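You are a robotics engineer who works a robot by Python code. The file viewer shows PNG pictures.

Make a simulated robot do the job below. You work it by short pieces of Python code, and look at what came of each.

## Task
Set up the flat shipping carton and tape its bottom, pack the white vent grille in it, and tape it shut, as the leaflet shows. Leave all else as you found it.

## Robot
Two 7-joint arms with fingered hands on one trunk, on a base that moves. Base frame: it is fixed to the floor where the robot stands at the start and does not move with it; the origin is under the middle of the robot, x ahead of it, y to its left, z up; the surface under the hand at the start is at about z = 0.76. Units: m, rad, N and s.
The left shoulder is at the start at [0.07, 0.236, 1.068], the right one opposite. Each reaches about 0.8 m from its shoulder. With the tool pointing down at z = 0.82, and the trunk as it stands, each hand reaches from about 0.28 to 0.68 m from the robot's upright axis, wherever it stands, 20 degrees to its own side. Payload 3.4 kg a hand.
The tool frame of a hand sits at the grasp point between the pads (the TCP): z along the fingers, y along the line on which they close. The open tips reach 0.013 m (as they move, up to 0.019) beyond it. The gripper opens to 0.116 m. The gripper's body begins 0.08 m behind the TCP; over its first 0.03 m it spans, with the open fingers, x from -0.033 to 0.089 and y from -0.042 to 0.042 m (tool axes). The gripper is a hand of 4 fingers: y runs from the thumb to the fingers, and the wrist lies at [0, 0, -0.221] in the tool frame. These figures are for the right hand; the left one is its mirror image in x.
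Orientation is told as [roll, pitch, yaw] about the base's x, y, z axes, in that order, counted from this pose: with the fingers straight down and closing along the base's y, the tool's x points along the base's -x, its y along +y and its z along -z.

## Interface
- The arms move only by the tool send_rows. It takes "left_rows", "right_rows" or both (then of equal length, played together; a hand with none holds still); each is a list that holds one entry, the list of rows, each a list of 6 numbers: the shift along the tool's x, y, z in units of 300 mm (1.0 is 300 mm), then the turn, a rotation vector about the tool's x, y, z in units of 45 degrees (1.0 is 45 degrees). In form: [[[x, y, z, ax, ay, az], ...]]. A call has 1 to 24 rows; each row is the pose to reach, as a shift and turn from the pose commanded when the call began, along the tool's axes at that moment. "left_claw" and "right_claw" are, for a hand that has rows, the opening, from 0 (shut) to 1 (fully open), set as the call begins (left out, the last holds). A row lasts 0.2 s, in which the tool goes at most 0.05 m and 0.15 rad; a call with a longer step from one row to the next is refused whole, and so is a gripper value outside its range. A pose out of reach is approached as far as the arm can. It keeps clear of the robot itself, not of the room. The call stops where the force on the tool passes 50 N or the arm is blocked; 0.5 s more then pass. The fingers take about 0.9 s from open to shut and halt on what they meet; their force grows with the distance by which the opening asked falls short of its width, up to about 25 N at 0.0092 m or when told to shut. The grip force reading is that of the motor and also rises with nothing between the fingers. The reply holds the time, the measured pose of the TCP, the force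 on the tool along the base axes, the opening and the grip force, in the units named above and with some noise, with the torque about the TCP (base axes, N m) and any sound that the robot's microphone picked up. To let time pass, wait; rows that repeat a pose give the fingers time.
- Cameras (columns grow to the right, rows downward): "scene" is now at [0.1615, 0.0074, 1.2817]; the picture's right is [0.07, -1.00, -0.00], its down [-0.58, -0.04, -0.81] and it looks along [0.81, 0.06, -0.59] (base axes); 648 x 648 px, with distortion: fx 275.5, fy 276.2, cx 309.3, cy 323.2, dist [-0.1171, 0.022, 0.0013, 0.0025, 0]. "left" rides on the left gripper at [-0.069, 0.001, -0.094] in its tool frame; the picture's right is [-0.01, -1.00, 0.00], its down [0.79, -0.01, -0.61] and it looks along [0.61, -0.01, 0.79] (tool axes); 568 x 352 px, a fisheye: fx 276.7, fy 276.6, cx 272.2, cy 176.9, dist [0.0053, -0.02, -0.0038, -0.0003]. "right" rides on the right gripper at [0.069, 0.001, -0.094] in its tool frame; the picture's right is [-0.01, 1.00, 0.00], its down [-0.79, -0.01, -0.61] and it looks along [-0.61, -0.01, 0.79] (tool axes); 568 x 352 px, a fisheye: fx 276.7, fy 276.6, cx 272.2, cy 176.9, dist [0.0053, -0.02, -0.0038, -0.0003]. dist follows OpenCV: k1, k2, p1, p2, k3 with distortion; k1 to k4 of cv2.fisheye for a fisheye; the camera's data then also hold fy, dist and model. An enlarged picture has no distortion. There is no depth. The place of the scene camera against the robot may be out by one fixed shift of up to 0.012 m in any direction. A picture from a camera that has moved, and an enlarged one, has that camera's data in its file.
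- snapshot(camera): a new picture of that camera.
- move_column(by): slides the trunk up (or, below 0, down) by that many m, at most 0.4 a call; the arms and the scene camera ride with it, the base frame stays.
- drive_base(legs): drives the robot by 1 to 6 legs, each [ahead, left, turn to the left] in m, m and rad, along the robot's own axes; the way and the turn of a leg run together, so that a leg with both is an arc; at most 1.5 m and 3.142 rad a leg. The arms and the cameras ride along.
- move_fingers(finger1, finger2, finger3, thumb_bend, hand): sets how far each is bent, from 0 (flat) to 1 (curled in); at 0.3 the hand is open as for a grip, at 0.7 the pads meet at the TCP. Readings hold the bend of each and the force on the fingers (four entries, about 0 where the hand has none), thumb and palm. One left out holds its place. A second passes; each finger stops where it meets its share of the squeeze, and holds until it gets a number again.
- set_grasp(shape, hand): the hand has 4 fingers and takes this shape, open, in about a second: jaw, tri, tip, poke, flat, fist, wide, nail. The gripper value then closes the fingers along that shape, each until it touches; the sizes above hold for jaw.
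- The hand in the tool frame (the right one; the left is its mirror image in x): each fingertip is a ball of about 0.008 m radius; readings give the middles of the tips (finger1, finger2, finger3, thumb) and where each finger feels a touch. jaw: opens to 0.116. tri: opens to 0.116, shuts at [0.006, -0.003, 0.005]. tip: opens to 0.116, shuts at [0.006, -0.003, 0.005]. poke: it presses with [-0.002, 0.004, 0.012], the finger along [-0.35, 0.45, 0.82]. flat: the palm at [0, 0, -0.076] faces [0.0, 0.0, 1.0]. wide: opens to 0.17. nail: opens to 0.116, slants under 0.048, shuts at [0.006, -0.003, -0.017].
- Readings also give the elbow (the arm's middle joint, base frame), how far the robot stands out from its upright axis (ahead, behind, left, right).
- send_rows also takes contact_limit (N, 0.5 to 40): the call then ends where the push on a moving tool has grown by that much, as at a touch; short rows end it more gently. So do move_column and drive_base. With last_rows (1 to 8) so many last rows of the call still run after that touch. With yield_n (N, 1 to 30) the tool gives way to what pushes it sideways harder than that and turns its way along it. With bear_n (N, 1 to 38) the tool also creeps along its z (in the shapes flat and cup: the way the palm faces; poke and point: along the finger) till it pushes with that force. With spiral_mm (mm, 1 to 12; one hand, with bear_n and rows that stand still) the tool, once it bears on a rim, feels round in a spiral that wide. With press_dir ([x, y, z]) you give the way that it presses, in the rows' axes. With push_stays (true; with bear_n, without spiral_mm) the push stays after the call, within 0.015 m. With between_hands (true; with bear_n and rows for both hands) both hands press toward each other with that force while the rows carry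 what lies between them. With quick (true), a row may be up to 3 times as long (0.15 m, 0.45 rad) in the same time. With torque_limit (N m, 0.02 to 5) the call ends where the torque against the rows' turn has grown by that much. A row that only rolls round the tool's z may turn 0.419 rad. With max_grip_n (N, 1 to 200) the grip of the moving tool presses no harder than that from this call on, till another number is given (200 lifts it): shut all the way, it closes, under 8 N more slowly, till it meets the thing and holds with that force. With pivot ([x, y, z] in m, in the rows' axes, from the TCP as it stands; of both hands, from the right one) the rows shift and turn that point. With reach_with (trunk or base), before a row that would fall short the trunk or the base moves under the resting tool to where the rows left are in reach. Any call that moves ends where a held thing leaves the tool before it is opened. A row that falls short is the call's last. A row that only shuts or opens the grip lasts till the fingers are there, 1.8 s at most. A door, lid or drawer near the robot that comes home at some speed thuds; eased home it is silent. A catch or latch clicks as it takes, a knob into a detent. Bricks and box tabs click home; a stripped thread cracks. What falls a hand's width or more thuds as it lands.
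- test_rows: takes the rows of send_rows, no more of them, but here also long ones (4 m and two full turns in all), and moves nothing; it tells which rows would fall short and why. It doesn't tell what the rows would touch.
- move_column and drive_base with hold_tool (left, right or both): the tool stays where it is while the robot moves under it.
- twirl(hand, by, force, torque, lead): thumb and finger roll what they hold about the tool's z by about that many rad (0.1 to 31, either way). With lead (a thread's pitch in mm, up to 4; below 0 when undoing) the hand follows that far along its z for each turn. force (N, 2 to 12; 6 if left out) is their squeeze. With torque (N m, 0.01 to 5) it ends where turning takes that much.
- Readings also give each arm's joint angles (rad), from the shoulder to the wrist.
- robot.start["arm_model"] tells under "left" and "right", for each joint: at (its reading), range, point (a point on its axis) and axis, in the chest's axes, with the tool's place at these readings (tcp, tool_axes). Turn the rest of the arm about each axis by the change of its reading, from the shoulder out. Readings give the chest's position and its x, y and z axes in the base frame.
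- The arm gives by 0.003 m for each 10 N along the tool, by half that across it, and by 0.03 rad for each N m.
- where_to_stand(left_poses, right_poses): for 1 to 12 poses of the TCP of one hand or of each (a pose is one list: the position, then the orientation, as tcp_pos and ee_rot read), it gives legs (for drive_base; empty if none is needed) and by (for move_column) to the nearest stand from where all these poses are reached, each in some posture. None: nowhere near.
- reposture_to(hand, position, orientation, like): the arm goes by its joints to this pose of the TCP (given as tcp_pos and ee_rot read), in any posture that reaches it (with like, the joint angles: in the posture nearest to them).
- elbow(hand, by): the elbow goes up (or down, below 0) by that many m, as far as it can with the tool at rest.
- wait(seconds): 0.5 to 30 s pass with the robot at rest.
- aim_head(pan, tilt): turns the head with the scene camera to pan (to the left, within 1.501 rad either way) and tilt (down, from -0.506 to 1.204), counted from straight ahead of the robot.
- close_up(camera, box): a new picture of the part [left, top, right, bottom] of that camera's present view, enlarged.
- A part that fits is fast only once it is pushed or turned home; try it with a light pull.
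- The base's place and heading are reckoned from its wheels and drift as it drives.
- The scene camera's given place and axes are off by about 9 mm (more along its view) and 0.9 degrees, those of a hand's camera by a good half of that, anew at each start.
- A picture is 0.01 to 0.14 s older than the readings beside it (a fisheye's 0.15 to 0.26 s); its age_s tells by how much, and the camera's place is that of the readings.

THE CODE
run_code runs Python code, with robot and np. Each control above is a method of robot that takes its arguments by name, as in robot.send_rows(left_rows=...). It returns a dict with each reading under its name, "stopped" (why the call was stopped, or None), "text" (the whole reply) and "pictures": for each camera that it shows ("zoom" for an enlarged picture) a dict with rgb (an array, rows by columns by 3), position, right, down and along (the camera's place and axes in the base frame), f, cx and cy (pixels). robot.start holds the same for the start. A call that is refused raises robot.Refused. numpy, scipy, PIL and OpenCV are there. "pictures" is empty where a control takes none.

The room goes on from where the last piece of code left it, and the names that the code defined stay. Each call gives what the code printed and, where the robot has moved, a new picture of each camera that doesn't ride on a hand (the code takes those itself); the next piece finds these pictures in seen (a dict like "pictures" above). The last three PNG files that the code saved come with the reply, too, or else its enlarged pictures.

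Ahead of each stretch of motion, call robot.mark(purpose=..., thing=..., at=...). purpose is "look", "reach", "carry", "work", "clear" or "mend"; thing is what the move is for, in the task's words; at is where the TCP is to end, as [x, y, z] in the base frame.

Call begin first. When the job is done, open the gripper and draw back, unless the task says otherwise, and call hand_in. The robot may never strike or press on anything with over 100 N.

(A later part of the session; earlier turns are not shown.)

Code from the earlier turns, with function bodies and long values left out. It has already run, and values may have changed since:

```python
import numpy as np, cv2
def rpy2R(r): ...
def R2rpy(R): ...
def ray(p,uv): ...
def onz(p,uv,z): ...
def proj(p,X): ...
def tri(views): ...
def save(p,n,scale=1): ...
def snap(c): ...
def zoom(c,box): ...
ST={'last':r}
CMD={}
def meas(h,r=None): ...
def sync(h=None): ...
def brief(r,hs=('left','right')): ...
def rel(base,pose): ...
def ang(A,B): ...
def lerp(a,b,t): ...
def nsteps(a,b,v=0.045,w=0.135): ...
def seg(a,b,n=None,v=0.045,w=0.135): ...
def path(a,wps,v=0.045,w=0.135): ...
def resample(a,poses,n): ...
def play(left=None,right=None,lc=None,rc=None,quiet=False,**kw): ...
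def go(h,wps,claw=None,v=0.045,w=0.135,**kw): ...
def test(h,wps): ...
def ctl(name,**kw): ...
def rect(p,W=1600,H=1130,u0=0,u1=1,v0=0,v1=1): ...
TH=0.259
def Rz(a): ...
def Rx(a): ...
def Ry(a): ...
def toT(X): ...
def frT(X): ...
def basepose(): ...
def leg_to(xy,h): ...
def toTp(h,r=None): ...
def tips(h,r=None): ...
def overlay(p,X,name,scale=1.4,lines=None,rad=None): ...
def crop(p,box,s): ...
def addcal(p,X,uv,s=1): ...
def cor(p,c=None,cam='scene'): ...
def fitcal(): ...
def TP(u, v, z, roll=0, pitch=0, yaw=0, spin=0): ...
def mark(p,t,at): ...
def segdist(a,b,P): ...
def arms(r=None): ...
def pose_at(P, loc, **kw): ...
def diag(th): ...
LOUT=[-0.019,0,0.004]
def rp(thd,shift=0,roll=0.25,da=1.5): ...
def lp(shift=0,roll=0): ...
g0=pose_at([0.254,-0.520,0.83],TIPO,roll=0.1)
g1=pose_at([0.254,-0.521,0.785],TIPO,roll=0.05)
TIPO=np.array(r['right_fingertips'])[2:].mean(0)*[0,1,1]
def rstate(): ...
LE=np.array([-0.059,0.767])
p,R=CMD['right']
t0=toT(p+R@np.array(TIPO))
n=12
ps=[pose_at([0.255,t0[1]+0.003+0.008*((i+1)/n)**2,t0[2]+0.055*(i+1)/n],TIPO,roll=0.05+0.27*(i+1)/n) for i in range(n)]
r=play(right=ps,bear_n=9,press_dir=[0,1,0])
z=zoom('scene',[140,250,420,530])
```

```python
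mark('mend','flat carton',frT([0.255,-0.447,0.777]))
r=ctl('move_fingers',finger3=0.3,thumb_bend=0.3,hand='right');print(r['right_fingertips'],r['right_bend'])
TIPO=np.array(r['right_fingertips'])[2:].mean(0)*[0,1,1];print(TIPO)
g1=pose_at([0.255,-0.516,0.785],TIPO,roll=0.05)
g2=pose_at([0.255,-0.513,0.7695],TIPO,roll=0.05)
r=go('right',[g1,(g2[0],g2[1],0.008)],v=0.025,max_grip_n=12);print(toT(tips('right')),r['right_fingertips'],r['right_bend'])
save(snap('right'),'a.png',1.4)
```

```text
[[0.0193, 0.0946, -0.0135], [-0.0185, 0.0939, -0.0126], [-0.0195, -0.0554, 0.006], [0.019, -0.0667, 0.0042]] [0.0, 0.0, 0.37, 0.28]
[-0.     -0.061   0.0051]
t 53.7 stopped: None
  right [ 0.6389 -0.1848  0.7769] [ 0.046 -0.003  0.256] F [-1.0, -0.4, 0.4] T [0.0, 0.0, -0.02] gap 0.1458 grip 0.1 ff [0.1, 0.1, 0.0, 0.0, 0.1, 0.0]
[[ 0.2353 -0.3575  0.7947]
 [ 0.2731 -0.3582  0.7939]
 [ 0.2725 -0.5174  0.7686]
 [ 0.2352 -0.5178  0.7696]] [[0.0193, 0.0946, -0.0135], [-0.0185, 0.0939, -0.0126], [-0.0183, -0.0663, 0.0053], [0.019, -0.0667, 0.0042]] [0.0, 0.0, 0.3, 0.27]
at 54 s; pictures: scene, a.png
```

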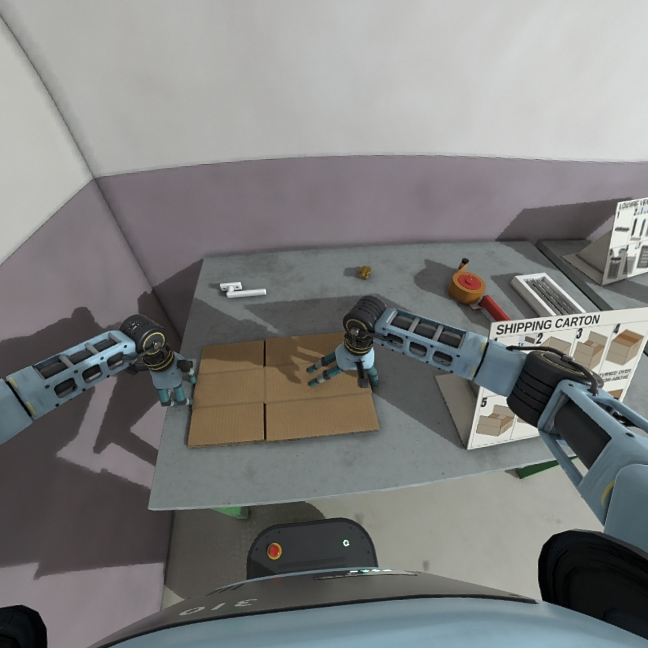

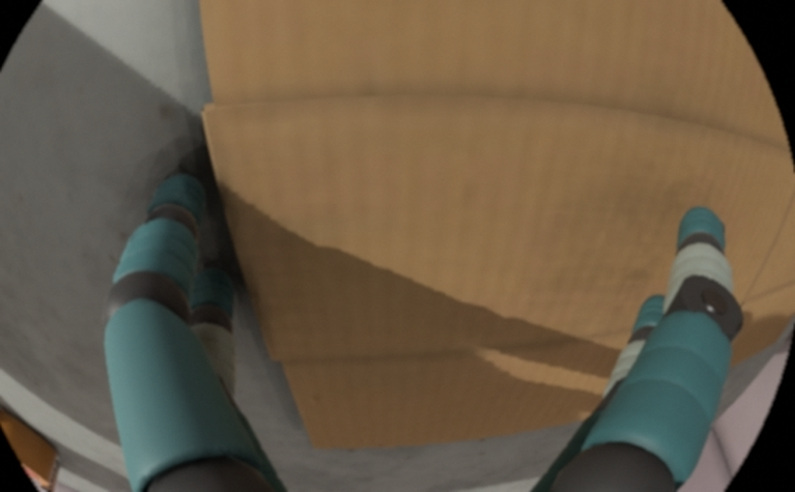

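```python
mark('work','flat carton',frT([0.255,-0.49,0.78]))
r=ctl('move_fingers',finger3=0.72,thumb_bend=0.72,hand='right');brief(r);rstate()
save(snap('right'),'a.png',1.4)
```

```text
t 55.1 stopped: None
  left [0.5327 0.2176 0.7768] [ 0.    -0.011  1.836] F [-1.9, 7.2, 2.4] T [-0.02, 0.09, -0.22] gap 0.0421 grip 0.0 ff [0.1, 7.6, 0.3, 0.1, 0.1, 0.0]
  right [ 0.64   -0.1894  0.7785] [ 0.038 -0.005  0.259] F [3.0, -9.0, 1.9] T [-0.23, -0.11, 0.09] gap 0.1287 grip 6.1 ff [0.0, 0.0, 3.9, 0.0, 7.9, 0.0]
  | left_mean force: [-0.87, 2.78, 0.89]
  | left_touch: [-, [0.0234, 0.0324, 0.0112], [0.0242, -0.0286, 0.0105], -]
  | right_mean force: [1.08, -3.98, 0.97]
  | right_touch: [-, -, [-0.0183, -0.0515, 0.0139], [0.0197, -0.042, 0.0076]]
ball [ 0.2543 -0.5045  0.7673] dist 0.4455404598884984 elev 0.032499747701236224 [[-0.0192, -0.0492, 0.0097], [0.0193, -0.0484, 0.0091]] [0.0, 0.0, 0.41, 0.34]
at 55 s; pictures: scene, a.png
```

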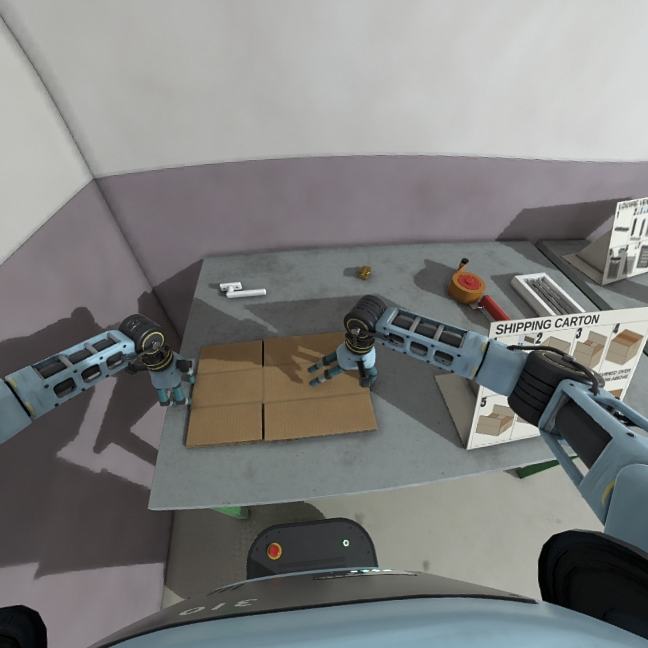

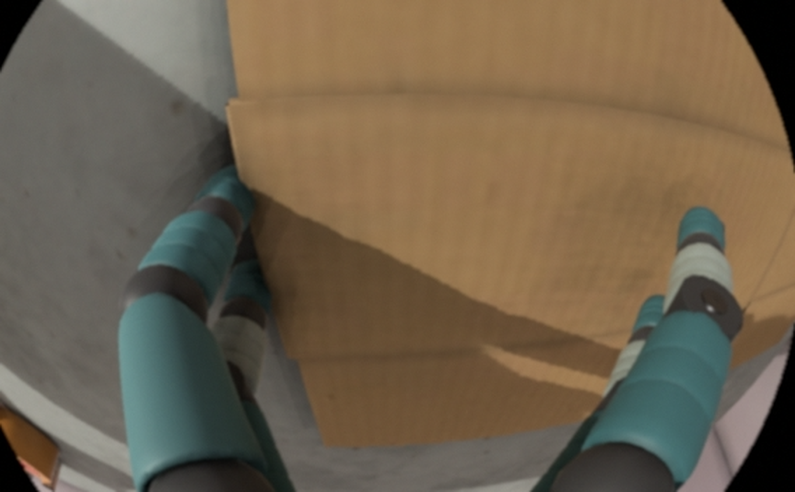

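```python
sync('right')
g=pose_at([0.255,-0.502,0.7695],[0,-0.028,0.008],roll=0.16)
print(toT(g[0]),toT(CMD['right'][0]))
r=play(right=seg(CMD['right'],g,n=7));brief(r,['left']);rstate()
save(snap('right'),'a.png',1.4)
```

```text
[ 0.255  -0.4756  0.7819] [ 0.2543 -0.4561  0.7785]
t 57.1 stopped: None
  right [ 0.6456 -0.2045  0.785 ] [ 0.152 -0.008  0.258] F [0.2, -3.3, 9.4] T [-0.36, -0.28, 0.08] gap 0.1141 grip 7.3 ff [0.1, 0.0, 9.4, 0.1, 4.6, 0.0]
  | left_touch: [-, [0.0231, 0.0307, 0.0093], [0.0237, -0.0292, 0.0101], -]
  | right_touch: [-, -, [-0.0167, -0.0492, 0.0182], [0.0192, -0.0278, 0.0083]]
t 57.1 stopped: None
  left [0.5325 0.2175 0.7767] [-0.002 -0.009  1.837] F [-1.3, 4.9, 1.9] T [0.02, -0.05, -0.16] gap 0.0417 grip 0.2 ff [0.1, 4.7, 1.3, 0.0, 0.0, 0.0]
  | left_touch: [-, [0.0231, 0.0307, 0.0093], [0.0237, -0.0292, 0.0101], -]
  | right_touch: [-, -, [-0.0167, -0.0492, 0.0182], [0.0192, -0.0278, 0.0083]]
ball [ 0.2559 -0.5083  0.7697] dist 0.4493138739888362 elev 0.3381010204536016 [[-0.0186, -0.0431, 0.0106], [0.0185, -0.033, 0.0088]] [0.0, 0.0, 0.45, 0.61]
at 57 s; pictures: scene, a.png
```

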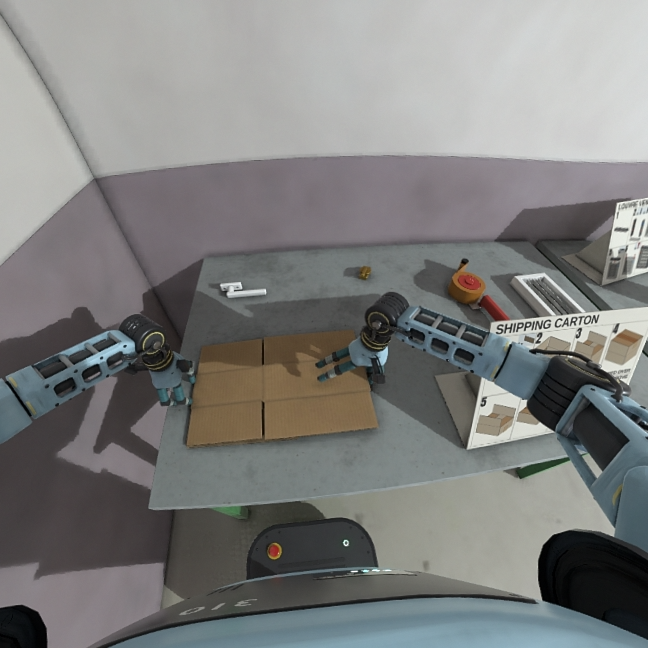

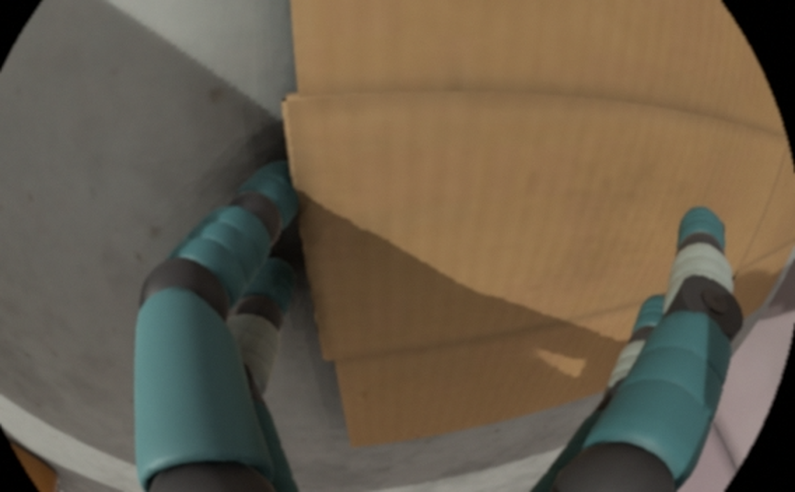

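```python
F3=[-0.0186,-0.0431,0.0106]
t3=toT(tips('right'))[2];print(t3)
g=pose_at([t3[0],t3[1]+0.001,0.7715],F3,roll=0.16,pitch=0.3)
print(toT(g[0]))
r=play(right=seg(CMD['right'],g,n=6)+[g,g,g]);brief(r,['left']);rstate();print(toT(tips('right')));arms()
save(snap('right'),'a.png',1.4)
```

```text
[ 0.2745 -0.5132  0.7681]
[ 0.2619 -0.4713  0.7936]
t 59.2 stopped: None
  right [ 0.6507 -0.2015  0.7928] [0.175 0.299 0.267] F [1.3, -7.9, 1.8] T [0.28, 0.0, 0.18] gap 0.1006 grip 5.0 ff [0.0, 1.8, 0.0, 0.0, 8.4, 0.1]
  | left_mean force: [-1.84, 6.01, 1.31]
  | left_touch: [-, [0.0227, 0.0305, 0.0105], [0.0228, -0.0309, 0.0093], -]
  | right_mean force: [1.37, -7.28, 0.79]
  | right_touch: [-, [-0.02, 0.0947, -0.0096], -, [0.0194, -0.0221, -0.0096]]
t 59.2 stopped: None
  left [0.533  0.2176 0.7767] [-0.001 -0.01   1.845] F [-1.9, 7.3, 1.1] T [0.02, 0.04, 0.05] gap 0.0423 grip 0.0 ff [0.0, 2.6, 4.3, 0.0, 0.0, 0.1]
  | left_mean force: [-1.84, 6.01, 1.31]
  | left_touch: [-, [0.0227, 0.0305, 0.0105], [0.0228, -0.0309, 0.0093], -]
  | right_mean force: [1.37, -7.28, 0.79]
  | right_touch: [-, [-0.02, 0.0947, -0.0096], -, [0.0194, -0.0221, -0.0096]]
ball [ 0.2573 -0.4988  0.7792] dist 0.43995924112896134 elev 1.586794400875228 [[-0.019, -0.0405, 0.0112], [0.0195, -0.02, 0.0072]] [0.0, 0.0, 0.46, 0.64]
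[[ 0.2511 -0.3798  0.8269]
 [ 0.2889 -0.3786  0.8179]
 [ 0.2746 -0.5084  0.7699]
 [ 0.2399 -0.4892  0.7884]]
  left tcp [ 0.2551 -0.0353  0.7767] wrist [ 0.2549 -0.0375  0.9977] elbow [0.0092 0.1118 1.1061] leaflet d 0.644 q [1.016, 0.873, -1.442, 1.484, -1.918, 1.25, 0.661]
  right tcp [ 0.2615 -0.4706  0.7928] wrist [ 0.3259 -0.5085  1.0008] elbow [ 0.0604 -0.643   1.0707] leaflet d 0.089 q [0.977, 0.44, -1.194, 1.052, -1.778, 1.553, 2.115]
at 59 s; pictures: scene, a.png
```

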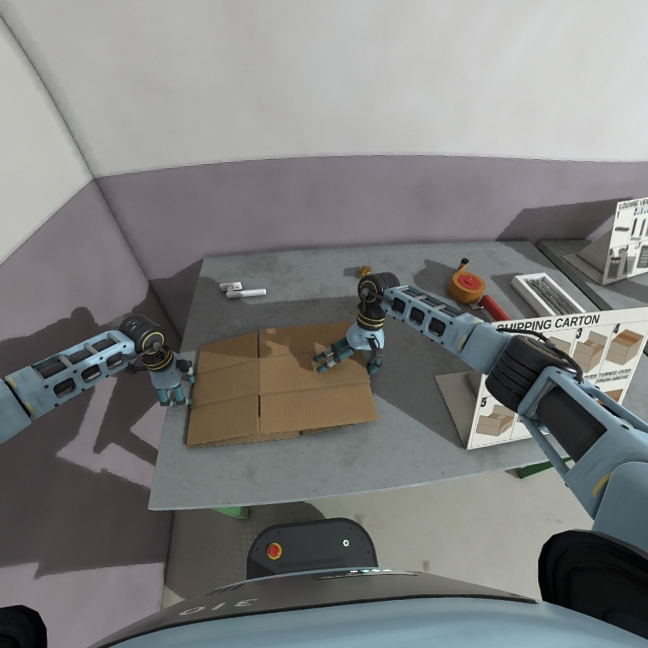

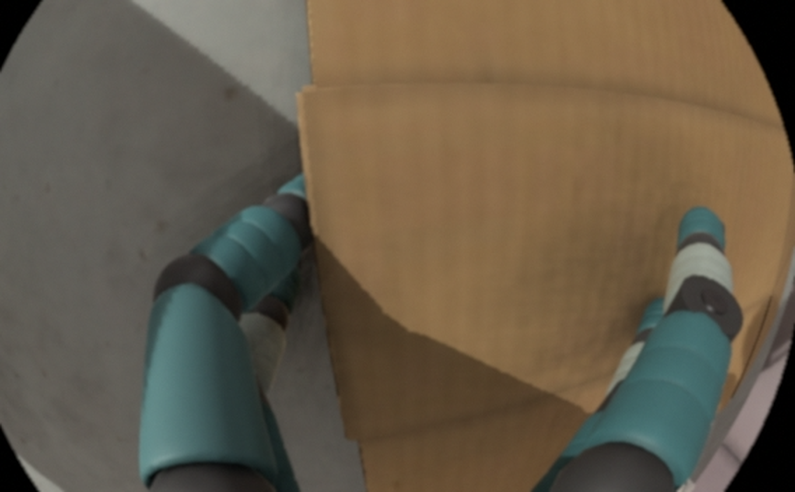

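```python
r=ctl('move_fingers',finger3=0.68,hand='right');brief(r,['right']);rstate()
sync('right')
HOL=[0,-0.022,-0.012]
p,R=CMD['right'];e0=toT(p+R@np.array([0.019,-0.022,-0.0096]));print('edge',e0)
g=pose_at([0.255,-0.484,0.822],HOL,roll=0.36,pitch=0.0)
r=play(right=seg(CMD['right'],g,n=7));brief(r,['left']);rstate();arms()
save(snap('right'),'a.png',1.4)
z=zoom('scene',[140,250,420,530]);save(z,'b.png',1.2);Zc=z
```

```text
t 60.1 stopped: None
  right [ 0.6507 -0.2015  0.7928] [0.177 0.298 0.265] F [1.0, -7.1, 0.6] T [0.31, 0.01, 0.21] gap 0.1006 grip 4.3 ff [0.1, 1.9, 0.0, 0.0, 8.2, 0.0]
  | left_mean force: [-1.77, 6.5, 1.9]
  | left_touch: [-, [0.0226, 0.0306, 0.0098], [0.0231, -0.031, 0.011], -]
  | right_mean force: [1.85, -7.37, 1.03]
  | right_touch: [-, [-0.0199, 0.0955, -0.0088], -, [0.0201, -0.0215, -0.0095]]
ball [ 0.2575 -0.4918  0.7802] dist 0.4329964751664023 elev 1.7511720455656195 [[-0.0189, -0.0264, 0.0114], [0.0195, -0.02, 0.0072]] [0.0, 0.0, 0.55, 0.64]
edge [ 0.2451 -0.494   0.8037]
t 61.8 stopped: stopped in row 7 (right hand): the held thing left the tool; the commanded pose is now the measured one
  right [ 0.6445 -0.1917  0.8112] [0.297 0.1   0.265] F [0.3, -1.2, -0.4] T [0.05, 0.01, 0.0] gap 0.0799 grip 0.8 ff [0.0, 0.1, 0.1, 0.0, 0.9, 0.1]
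  | left_touch: [-, [0.0247, 0.0292, 0.011], [0.0244, -0.0288, 0.0092], -]
  | right_touch: [-, -, -, [0.0188, -0.0226, -0.0331]]
t 61.8 stopped: stopped in row 7 (right hand): the held thing left the tool; the commanded pose is now the measured one
  left [0.5354 0.2161 0.7775] [ 0.    -0.007  1.839] F [0.0, 0.9, 0.9] T [-0.01, 0.0, -0.01] gap 0.0423 grip 0.0 ff [0.0, 0.5, 0.4, 0.1, 0.1, 0.0]
  | left_touch: [-, [0.0247, 0.0292, 0.011], [0.0244, -0.0288, 0.0092], -]
  | right_touch: [-, -, -, [0.0188, -0.0226, -0.0331]]
ball [ 0.2574 -0.465   0.806 ] dist 0.4079075821707691 elev 5.493133336162787 [[-0.0191, -0.0135, 0.0066], [0.0194, -0.0001, 0.0001]] [0.0, 0.0, 0.65, 0.79]
  left tcp [ 0.257  -0.0374  0.7775] wrist [ 0.257  -0.0389  0.9985] elbow [0.0092 0.1118 1.1061] leaflet d 0.643 q [1.016, 0.873, -1.442, 1.485, -1.915, 1.25, 0.656]
  right tcp [ 0.258  -0.4595  0.8112] wrist [ 0.2795 -0.5241  1.0215] elbow [ 0.0292 -0.6965  1.0628] leaflet d 0.075 q [0.88, 0.641, -1.133, 1.421, -1.806, 1.368, 2.217]
at 62 s; pictures: scene, a.png, b.png
```

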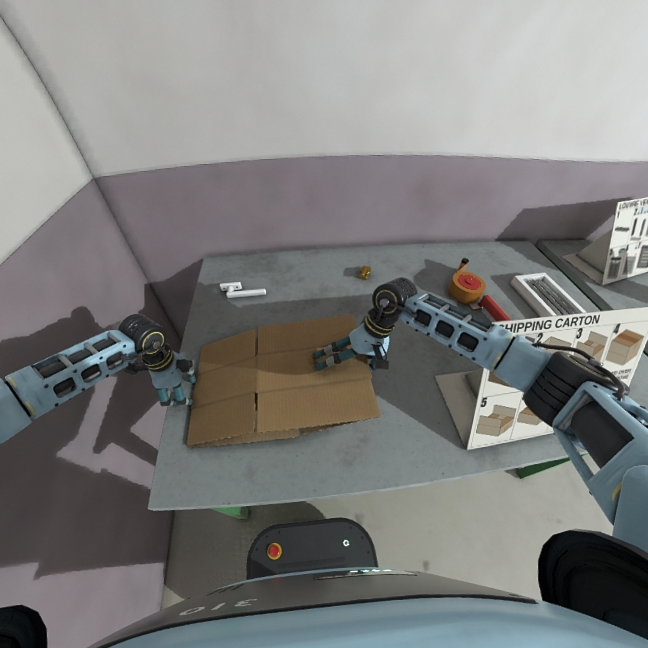

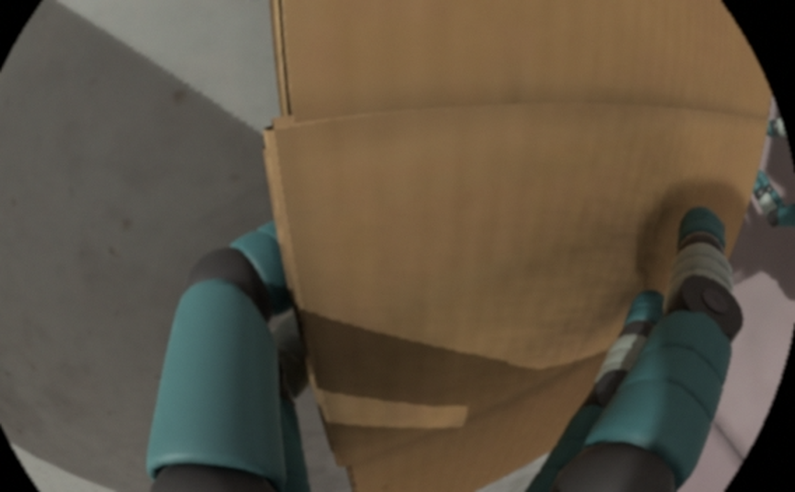

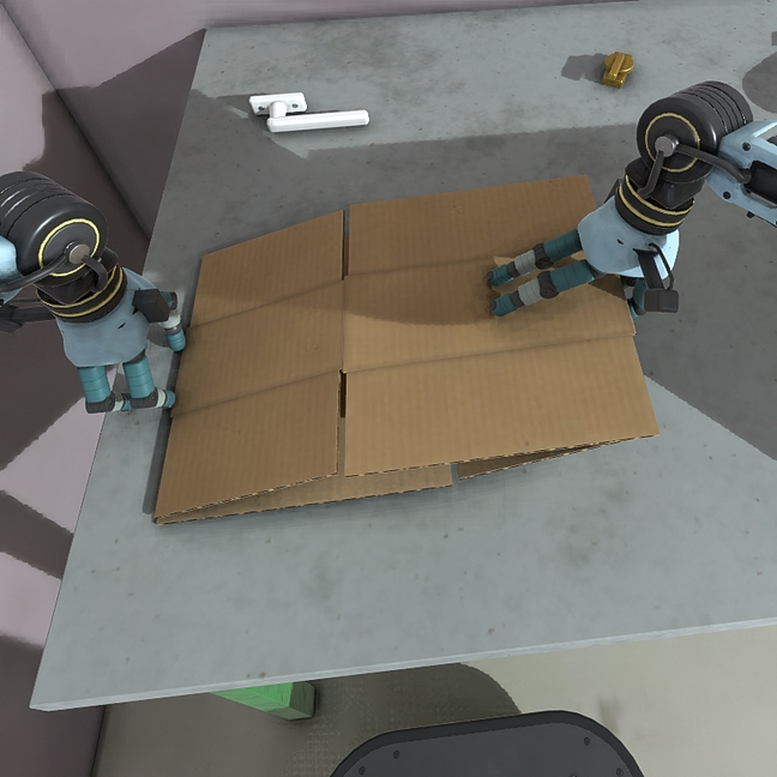

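```python
r=ctl('move_fingers',finger3=0.68,thumb_bend=0.68,hand='right');rstate()
sync()
TIPO=[0,-0.0115,0.005]
pL,RL=CMD['left'];l0=toT(pL+RL@np.array(LOUT));l0[2]=0.7725;print(l0)
BJ=-0.324
def rp(thd,shift=0,roll=0.35,pitch=0):
    t=np.radians(thd);rho=0.145
    return pose_at([0.256,BJ-shift-rho*np.cos(t)-0.012*np.sin(t),0.764+rho*np.sin(t)-0.012*np.cos(t)],TIPO,roll=roll,pitch=pitch)
ths=np.linspace(28,80,12)
s=np.linspace(0,1,13)[1:]
sh=0.03*np.clip((ths-40)/40,0,1)
pr=[rp(t,x,0.32+0.1*k,0.08*max(0,1-3*k)) for t,x,k in zip(ths,sh,s)]
pl=[lp(x,-0.3*np.clip((t-40)/40,0,1)) for t,x in zip(ths,sh)]
mark('work','flat carton',pr[-1][0])
r=play(left=pl,right=pr);arms();rstate()
z=zoom('scene',[130,230,430,530]);save(z,'b.png',1.2);Zc=z
```

```text
ball [ 0.257  -0.4712  0.8027] dist 0.4137045748545516 elev 4.9550836433531495 [[-0.0193, -0.0109, 0.0038], [0.0187, -0.0163, 0.0061]] [0.0, 0.0, 0.68, 0.66]
[ 0.2564 -0.0182  0.7725]
t 66.2 stopped: None
  left [0.541  0.1912 0.7823] [-0.003  0.299  1.834] F [-1.9, 7.6, 0.8] T [-0.01, -0.07, 0.12] gap 0.0421 grip 0.2 ff [0.1, 1.6, 5.5, 0.1, 0.0, 0.0]
  right [ 0.624  -0.1185  0.9144] [0.422 0.001 0.253] F [1.0, -4.6, 2.3] T [0.03, 0.05, -0.03] gap 0.0954 grip 3.7 ff [0.0, 0.2, 3.5, 0.1, 0.0, 3.1]
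  | left_touch: [-, [0.0232, 0.0311, 0.0127], [0.0226, -0.031, 0.013], -]
  | right_touch: [-, -, [-0.0178, -0.0053, 0.0064], -]
  left tcp [ 0.256  -0.0629  0.7823] wrist [0.2551 0.0022 0.9935] elbow [-0.006   0.1224  1.0995] leaflet d 0.640 q [0.927, 0.927, -1.326, 1.443, -1.634, 1.105, 0.419]
  right tcp [ 0.257  -0.3835  0.9144] wrist [ 0.2566 -0.474   1.116 ] elbow [ 0.0428 -0.6925  1.0839] leaflet d 0.113 q [0.96, 0.618, -1.054, 1.663, -1.782, 1.401, 2.45]
ball [ 0.2569 -0.3938  0.9032] dist 0.3614533465621843 elev 22.135017831290142 [[-0.0186, -0.0126, 0.007], [0.0186, -0.0154, 0.005]] [0.0, 0.0, 0.66, 0.65]
at 66 s; pictures: scene, b.png
```

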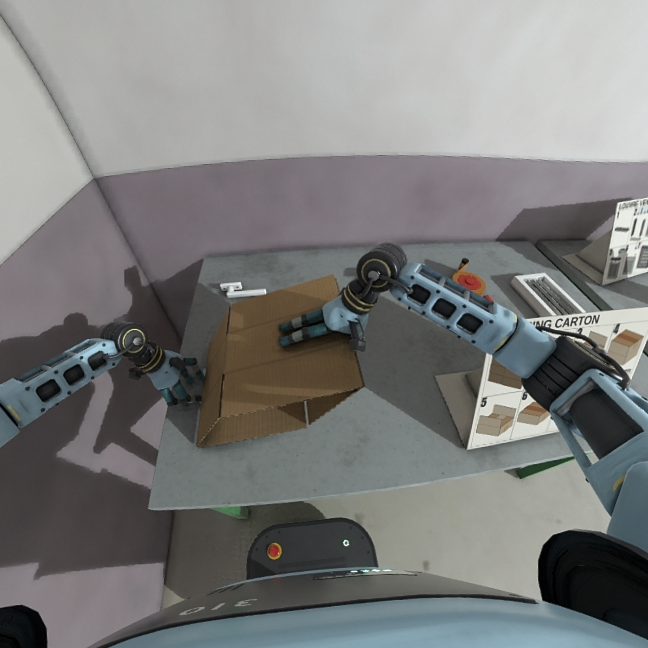

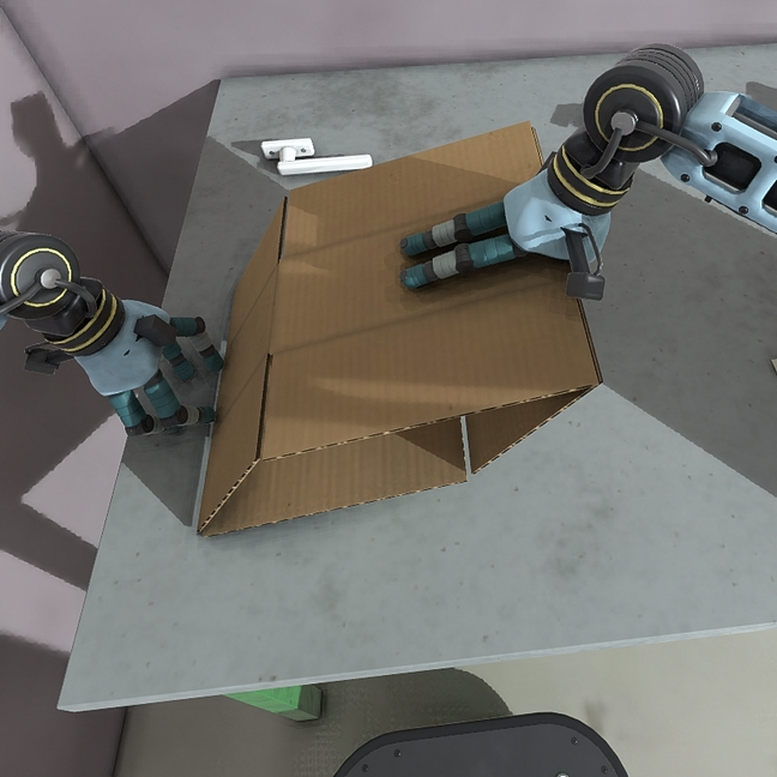

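```python
def onu(p,uv,u,ax=0):
    d=ray(p,uv)@Rz(TH);o=toT(p['position'])
    return o+d*((u-o[ax])/d[:,ax:ax+1])
c=cor(Zc)
print(toT(onz(c,np.array([[199,533]])/1.2,0.765)))
for u in (0.112,0.12):
    q=onu(c,np.array([[199,533],[259,460],[601,382],[468,478]])/1.2,u);print(q)
    d=np.diff(np.r_[q,q[:1]],axis=0)[:,1:];print(np.linalg.norm(d,axis=1),np.degrees(np.arctan2(d[:,1],-d[:,0])))
save(snap('left'),'a.png',1.4);save(snap('right'),'c.png',1.4)
```

```text
[[ 0.1183 -0.0865  0.765 ]]
[[ 0.112  -0.094   0.7845]
 [ 0.112  -0.1844  0.9293]
 [ 0.112  -0.4282  0.999 ]
 [ 0.112  -0.3363  0.8489]]
[0.1707 0.2536 0.1759 0.2508] [  58.035    15.9381 -121.481  -165.1111]
[[ 0.12   -0.0845  0.7597]
 [ 0.12   -0.1786  0.9105]
 [ 0.12   -0.4324  0.983 ]
 [ 0.12   -0.3368  0.8268]]
[0.1777 0.264  0.1831 0.2611] [  58.035    15.9381 -121.481  -165.1111]
at 66 s; pictures: a.png, c.png
```

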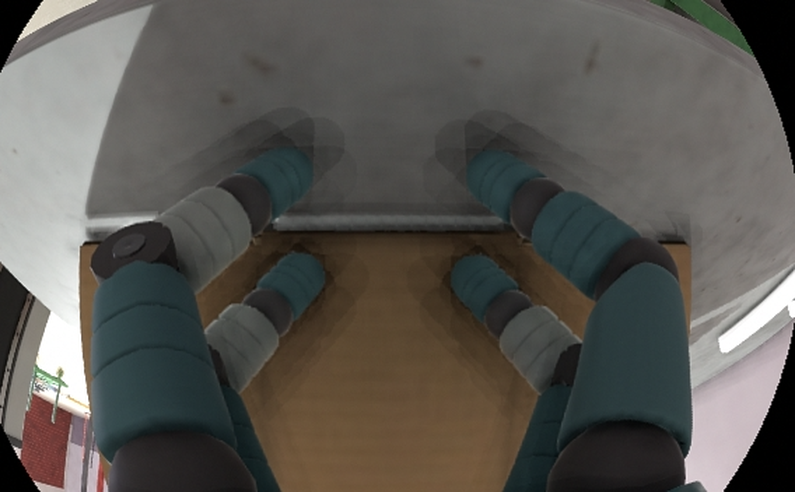

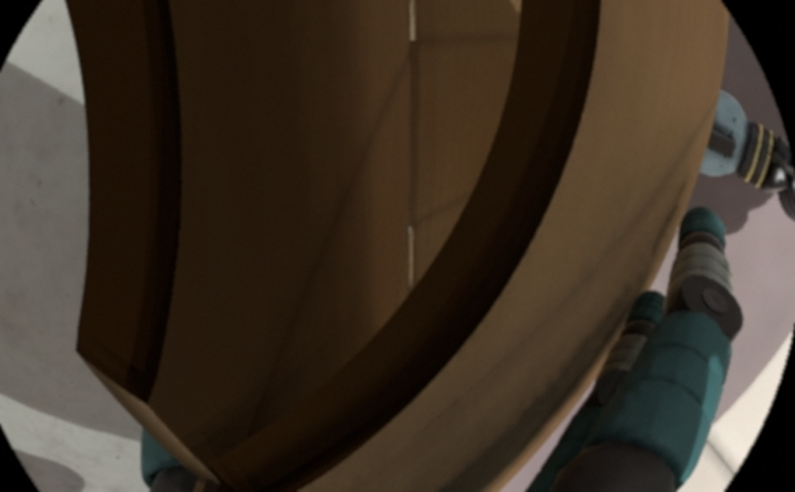

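```python
r=ctl('move_fingers',finger3=0.25,thumb_bend=0.25,hand='right');brief(r,['right']);rstate()
PAL=[0,-0.015,-0.082]
p,R=CMD['right'];c0=toT(p+R@np.array(PAL));print(c0)
c1=np.array([0.256,-0.365,0.953])
n=10
pr=[pose_at(c0+(c1-c0)*(i+1)/n,PAL,roll=0.42+0.25*min(1,(i+1)/6)) for i in range(n)]
pl=[lp(0.03+0.012*(i+1)/n,-0.3-0.15*(i+1)/n) for i in range(n)]
mark('work','flat carton',pr[-1][0])
r=play(left=pl,right=pr,contact_limit=15);arms()
z=zoom('scene',[130,230,430,530]);save(z,'b.png',1.2);Zc=z
```

```text
t 67.6 stopped: None
  right [ 0.6244 -0.1182  0.9156] [0.427 0.    0.256] F [0.2, -3.2, 0.3] T [0.15, 0.05, -0.02] gap 0.1411 grip 2.1 ff [0.0, 0.3, 0.9, 0.0, 0.1, 2.1]
  | left_mean force: [-1.59, 5.06, 1.9]
  | left_touch: [-, [0.0227, 0.0311, 0.0137], [0.0234, -0.0317, 0.0141], -]
  | right_mean force: [0.49, -3.36, 1.16]
  | right_touch: [-, -, [-0.0187, -0.018, -0.0807], -]
ball [ 0.2571 -0.4256  0.8879] dist 0.3860109236605269 elev 18.253176002802288 [[-0.0187, -0.0389, 0.0104], [0.0191, -0.061, 0.005]] [0.0, 0.0, 0.48, 0.33]
[ 0.256  -0.4297  0.9827]
t 70.4 stopped: stopped in row 7 (right hand): the held thing left the tool; the commanded pose is now the measured one
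  left [0.5431 0.184  0.7826] [0.006 0.38  1.835] F [0.4, 0.7, 0.8] T [-0.02, -0.01, 0.05] gap 0.0424 grip 0.0 ff [0.0, 0.0, 0.9, 0.0, 0.1, 0.0]
  right [ 0.6107 -0.0729  0.9103] [0.642 0.005 0.259] F [-0.2, -1.4, 0.9] T [0.05, 0.02, 0.0] gap 0.1504 grip 0.3 ff [0.0, 0.1, 1.2, 0.0, 0.0, 0.0]
  | left_touch: [-, -, [0.0225, -0.0318, 0.0144], -]
  | right_touch: [-, -, [-0.0189, -0.0185, -0.0765], -]
  left tcp [ 0.2562 -0.0704  0.7826] wrist [0.2571 0.0116 0.9878] elbow [-0.0085  0.1229  1.0957] leaflet d 0.633 q [0.901, 0.927, -1.295, 1.414, -1.546, 1.089, 0.344]
  right tcp [ 0.2558 -0.336   0.9103] wrist [ 0.2567 -0.4683  1.0873] elbow [ 0.0352 -0.678   1.0593] leaflet d 0.111 q [0.866, 0.564, -1.004, 1.623, -1.712, 1.239, 2.372]
at 70 s; pictures: scene, b.png
```

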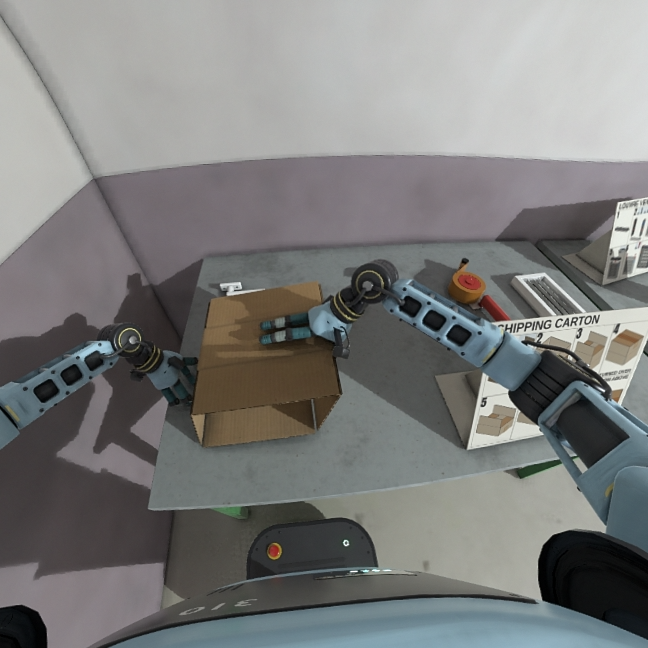

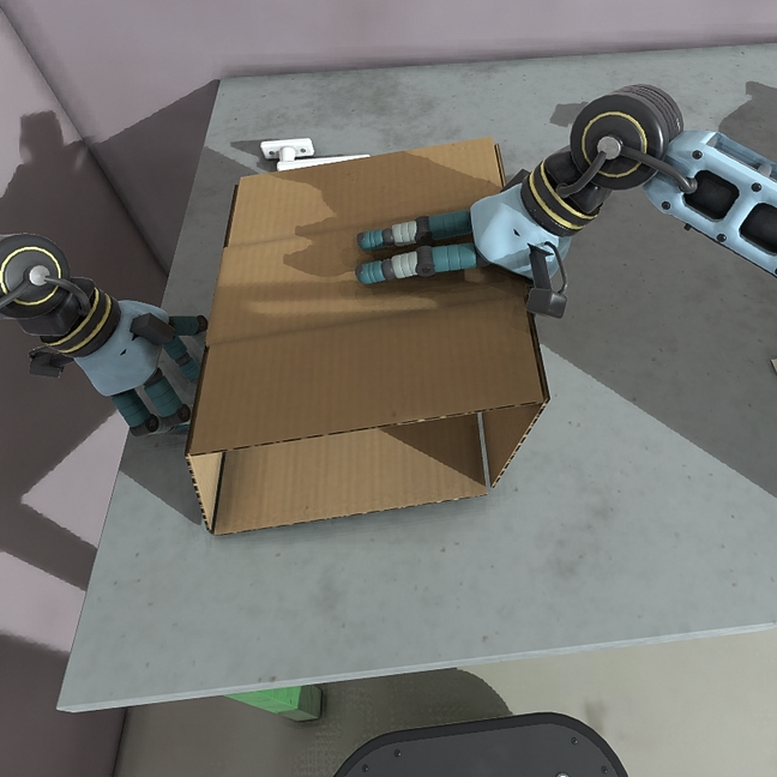

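```python
def quad(c,pts,s,u=None):
    if u is None: u=toT(onz(c,np.array(pts[:1])/s,0.763))[0,0]
    q=onu(c,np.array(pts)/s,u);print(q)
    d=np.diff(np.r_[q,q[:1]],axis=0)[:,1:];print(np.linalg.norm(d,axis=1),np.degrees(np.arctan2(d[:,1],-d[:,0])));return q
q=quad(cor(Zc),[[211,533],[187,455],[547,400],[490,493]],1.2)
p,R=CMD['right'];c0=toT(p+R@np.array(PAL));print(c0)
c1=np.array([0.256,-0.325,0.948])
n=9
pr=[pose_at(c0+(c1-c0)*(i+1)/n,PAL,roll=0.64+0.06*(i+1)/n) for i in range(n)]
pl=[lp(0.038+0.008*(i+1)/n,-0.38-0.2*(i+1)/n) for i in range(n)]
mark('work','flat carton',pr[-1][0])
r=play(left=pl,right=pr,contact_limit=15);arms()
z=zoom('scene',[130,230,430,530]);save(z,'b.png',1.2);Zc=z
```

```text
[[ 0.1181 -0.0972  0.763 ]
 [ 0.1181 -0.1351  0.9376]
 [ 0.1181 -0.3955  0.968 ]
 [ 0.1181 -0.3566  0.7892]]
[0.1787 0.2621 0.183  0.2607] [  77.7443    6.6636 -102.2728 -174.2297]
[ 0.2561 -0.3971  0.967 ]
t 73.9 stopped: stopped in row 9 (left hand): the force on the tool changed by as much as was asked; the commanded pose now lies on the row's line, as far along as the tool got
  left [0.5422 0.1843 0.7861] [-0.006  0.56   1.833] F [-0.6, 4.8, -2.2] T [-0.1, -0.04, -0.04] gap 0.0419 grip 0.1 ff [0.0, 2.4, 1.8, 0.1, 0.1, 0.6]
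  right [ 0.598  -0.0179  0.8971] [0.646 0.003 0.261] F [0.8, -4.6, -0.6] T [-0.22, -0.05, 0.07] gap 0.1489 grip 2.1 ff [0.1, 0.1, 0.1, 0.1, 4.2, 0.1]
  | left_touch: [-, [0.0245, 0.0288, 0.0045], [0.0257, -0.0286, 0.0046], -]
  | right_touch: [-, -, -, [0.0179, -0.0664, 0.0093]]
  left tcp [ 0.2554 -0.0698  0.7861] wrist [0.2537 0.0475 0.9733] elbow [-0.0181  0.1279  1.0884] leaflet d 0.632 q [0.82, 0.939, -1.21, 1.328, -1.335, 1.068, 0.122]
  right tcp [ 0.2576 -0.2796  0.8971] wrist [ 0.2584 -0.4126  1.0736] elbow [ 0.0507 -0.638   1.0526] leaflet d 0.127 q [0.89, 0.41, -1.066, 1.52, -1.791, 1.194, 2.423]
at 74 s; pictures: scene, b.png
```

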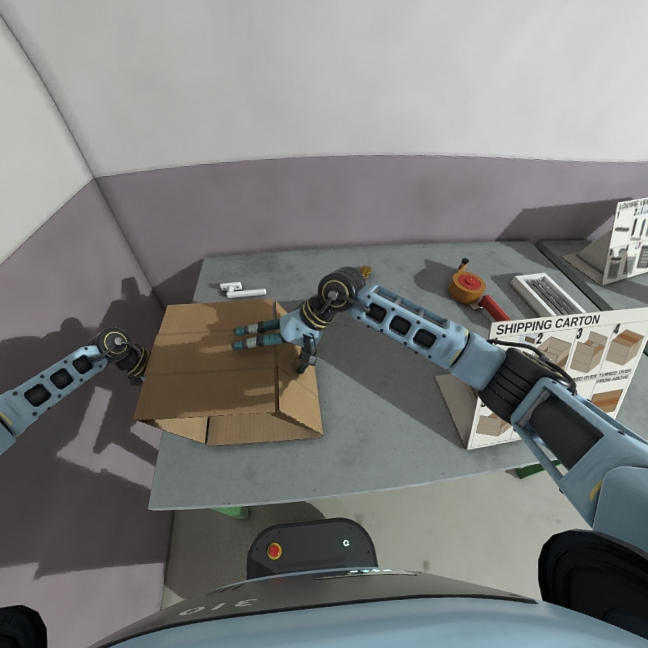

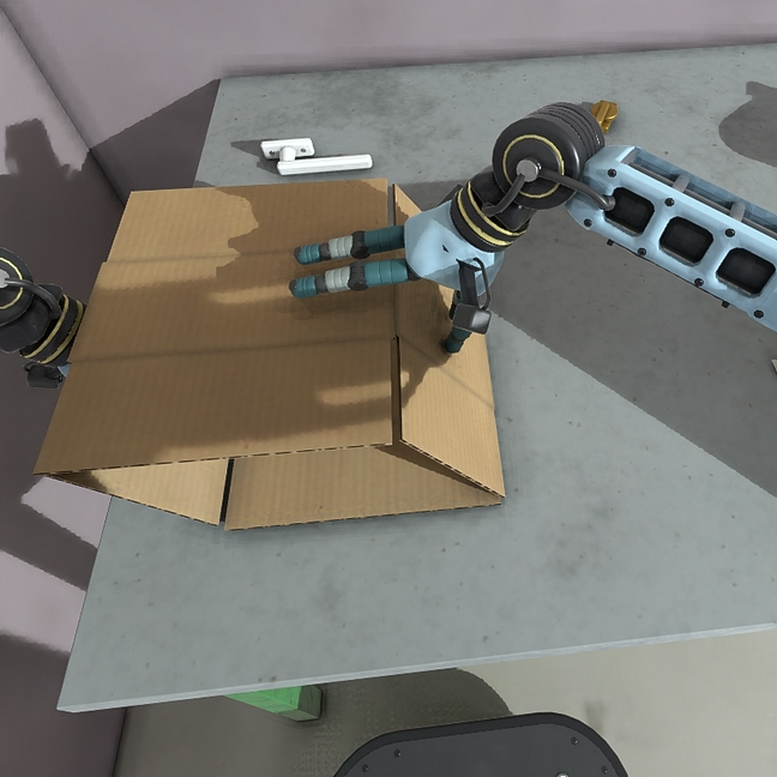

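```python
q=quad(cor(Zc),[[225,528],[34,473],[396,443],[505,500]],1.2)
print(toT(tips('right')))
g=TP(0.257,-0.36,0.925,roll=0.64)
mark('clear','carton',g[0])
r=go('right',[g],v=0.016);brief(r,['left']);arms()
z=zoom('scene',[130,230,430,530]);save(z,'b.png',1.2);Zc=z
```

```text
[[ 0.1212 -0.1091  0.763 ]
 [ 0.1212 -0.0215  0.9264]
 [ 0.1212 -0.2828  0.9139]
 [ 0.1212 -0.3714  0.756 ]]
[0.1855 0.2616 0.1811 0.2624] [118.2017  -2.7424 -60.6984 178.4795]
[[ 0.2383 -0.2128  0.9652]
 [ 0.277  -0.2126  0.9604]
 [ 0.2768 -0.341   0.8517]
 [ 0.2393 -0.3327  0.853 ]]
t 75.5 stopped: None
  right [ 0.6181 -0.0949  0.9233] [0.656 0.003 0.261] F [0.2, -0.2, 0.2] T [0.05, 0.0, -0.01] gap 0.1434 grip 0.0 ff [0.0, 0.0, 0.1, 0.0, 0.0, 0.0]
t 75.5 stopped: None
  left [0.5437 0.1819 0.7838] [-0.006  0.556  1.831] F [-0.2, 0.7, 0.2] T [-0.01, -0.01, 0.0] gap 0.0421 grip 0.0 ff [0.0, 0.0, 0.0, 0.1, 0.0, 0.0]
  left tcp [ 0.2563 -0.0726  0.7838] wrist [0.2548 0.0441 0.9715] elbow [-0.0193  0.1247  1.0871] leaflet d 0.630 q [0.822, 0.932, -1.213, 1.328, -1.344, 1.065, 0.131]
  right tcp [ 0.2573 -0.3592  0.9233] wrist [ 0.2581 -0.494   1.0984] elbow [ 0.0295 -0.6951  1.0632] leaflet d 0.102 q [0.862, 0.632, -0.965, 1.66, -1.656, 1.258, 2.34]
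at 76 s; pictures: scene, b.png
```

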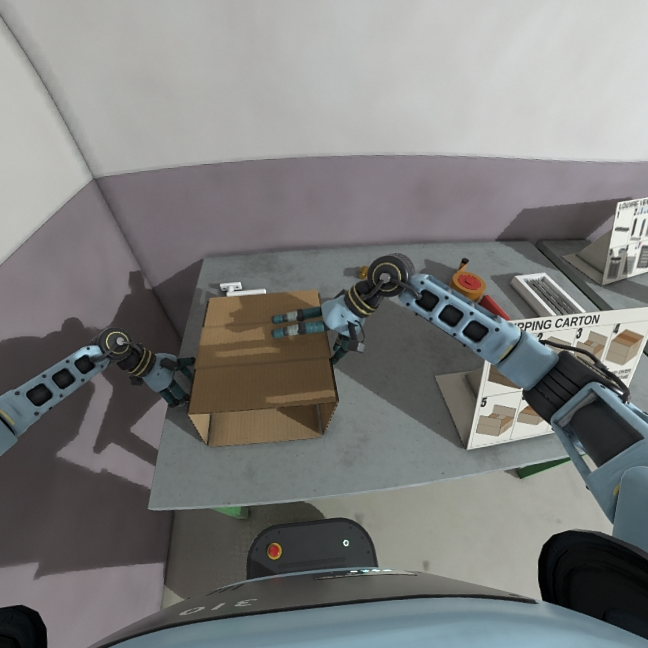

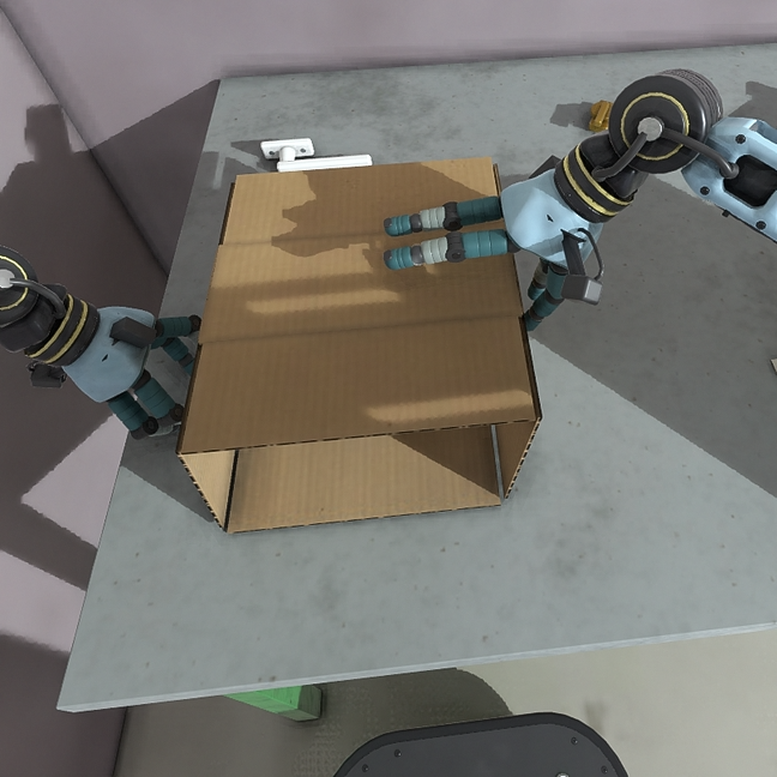

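```python
c=cor(Zc)
q=quad(c,[[228,531],[179,453],[539,418],[503,502]],1.2)
print('top',toT(onz(c,np.array([[179,453],[236,176],[492,157],[539,418]])/1.2,q[1,2])))
print('bottom',toT(onz(c,np.array([[231,531],[500,504]])/1.2,0.763)))
for ph in (15,25):
    pt=-np.radians(90-ph)
    for h,v in (('left',-0.117),('right',-0.379)):
        print(ph,h,test(h,[TP(0.1,v,1.0,pitch=pt/2),TP(0.07,v,0.88,pitch=pt),TP(0.148,v,0.86,pitch=pt),TP(0.2,v,0.98,pitch=pt+0.8),TP(0.22,v-0.02,1.02,pitch=pt+np.pi/2)]).split('fingertips')[0])
```

```text
[[ 0.1181 -0.1124  0.763 ]
 [ 0.1181 -0.1308  0.942 ]
 [ 0.1181 -0.3915  0.9392]
 [ 0.1181 -0.3692  0.7601]]
[0.1799 0.2608 0.1805 0.2568] [ 84.1511  -0.6029 -97.1181 179.358 ]
top [[ 0.1181 -0.1308  0.942 ]
 [ 0.4033 -0.1322  0.942 ]
 [ 0.4022 -0.391   0.942 ]
 [ 0.1169 -0.3911  0.942 ]]
bottom [[ 0.1178 -0.1152  0.763 ]
 [ 0.1157 -0.3659  0.763 ]]
15 left left hand would fall short: row 1, 2, 3, 4 (row 1: joint 4 at its end (1 is at the shoulder); short by 0.08 m and 0.559 rad; another posture of the arm reaches the last pose; with reach_with the robot looks for a place from which the rows are in reach)
left 
15 right right hand would fall short: row 1, 2, 3, 4 (row 1: joint 4, 7 at its end (1 is at the shoulder); short by 0.035 m and 0.157 rad; another posture of the arm reaches the last pose; with reach_with the robot looks for a place from which the rows are in reach)
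right 
25 left left hand would fall short: row 1, 2, 3, 4 (row 1: joint 4 at its end (1 is at the shoulder); short by 0.07 m and 0.489 rad; another posture of the arm reaches the last pose; with reach_with the robot looks for a place from which the rows are in reach)
left 
25 right right hand would fall short: row 1, 2, 3, 4 (row 1: joint 4, 6, 7 at its end (1 is at the shoulder); short by 0.023 m and 0.105 rad; another posture of the arm reaches the last pose; with reach_with the robot looks for a place from which the rows are in reach)
right
at 76 s; pictures: scene
```

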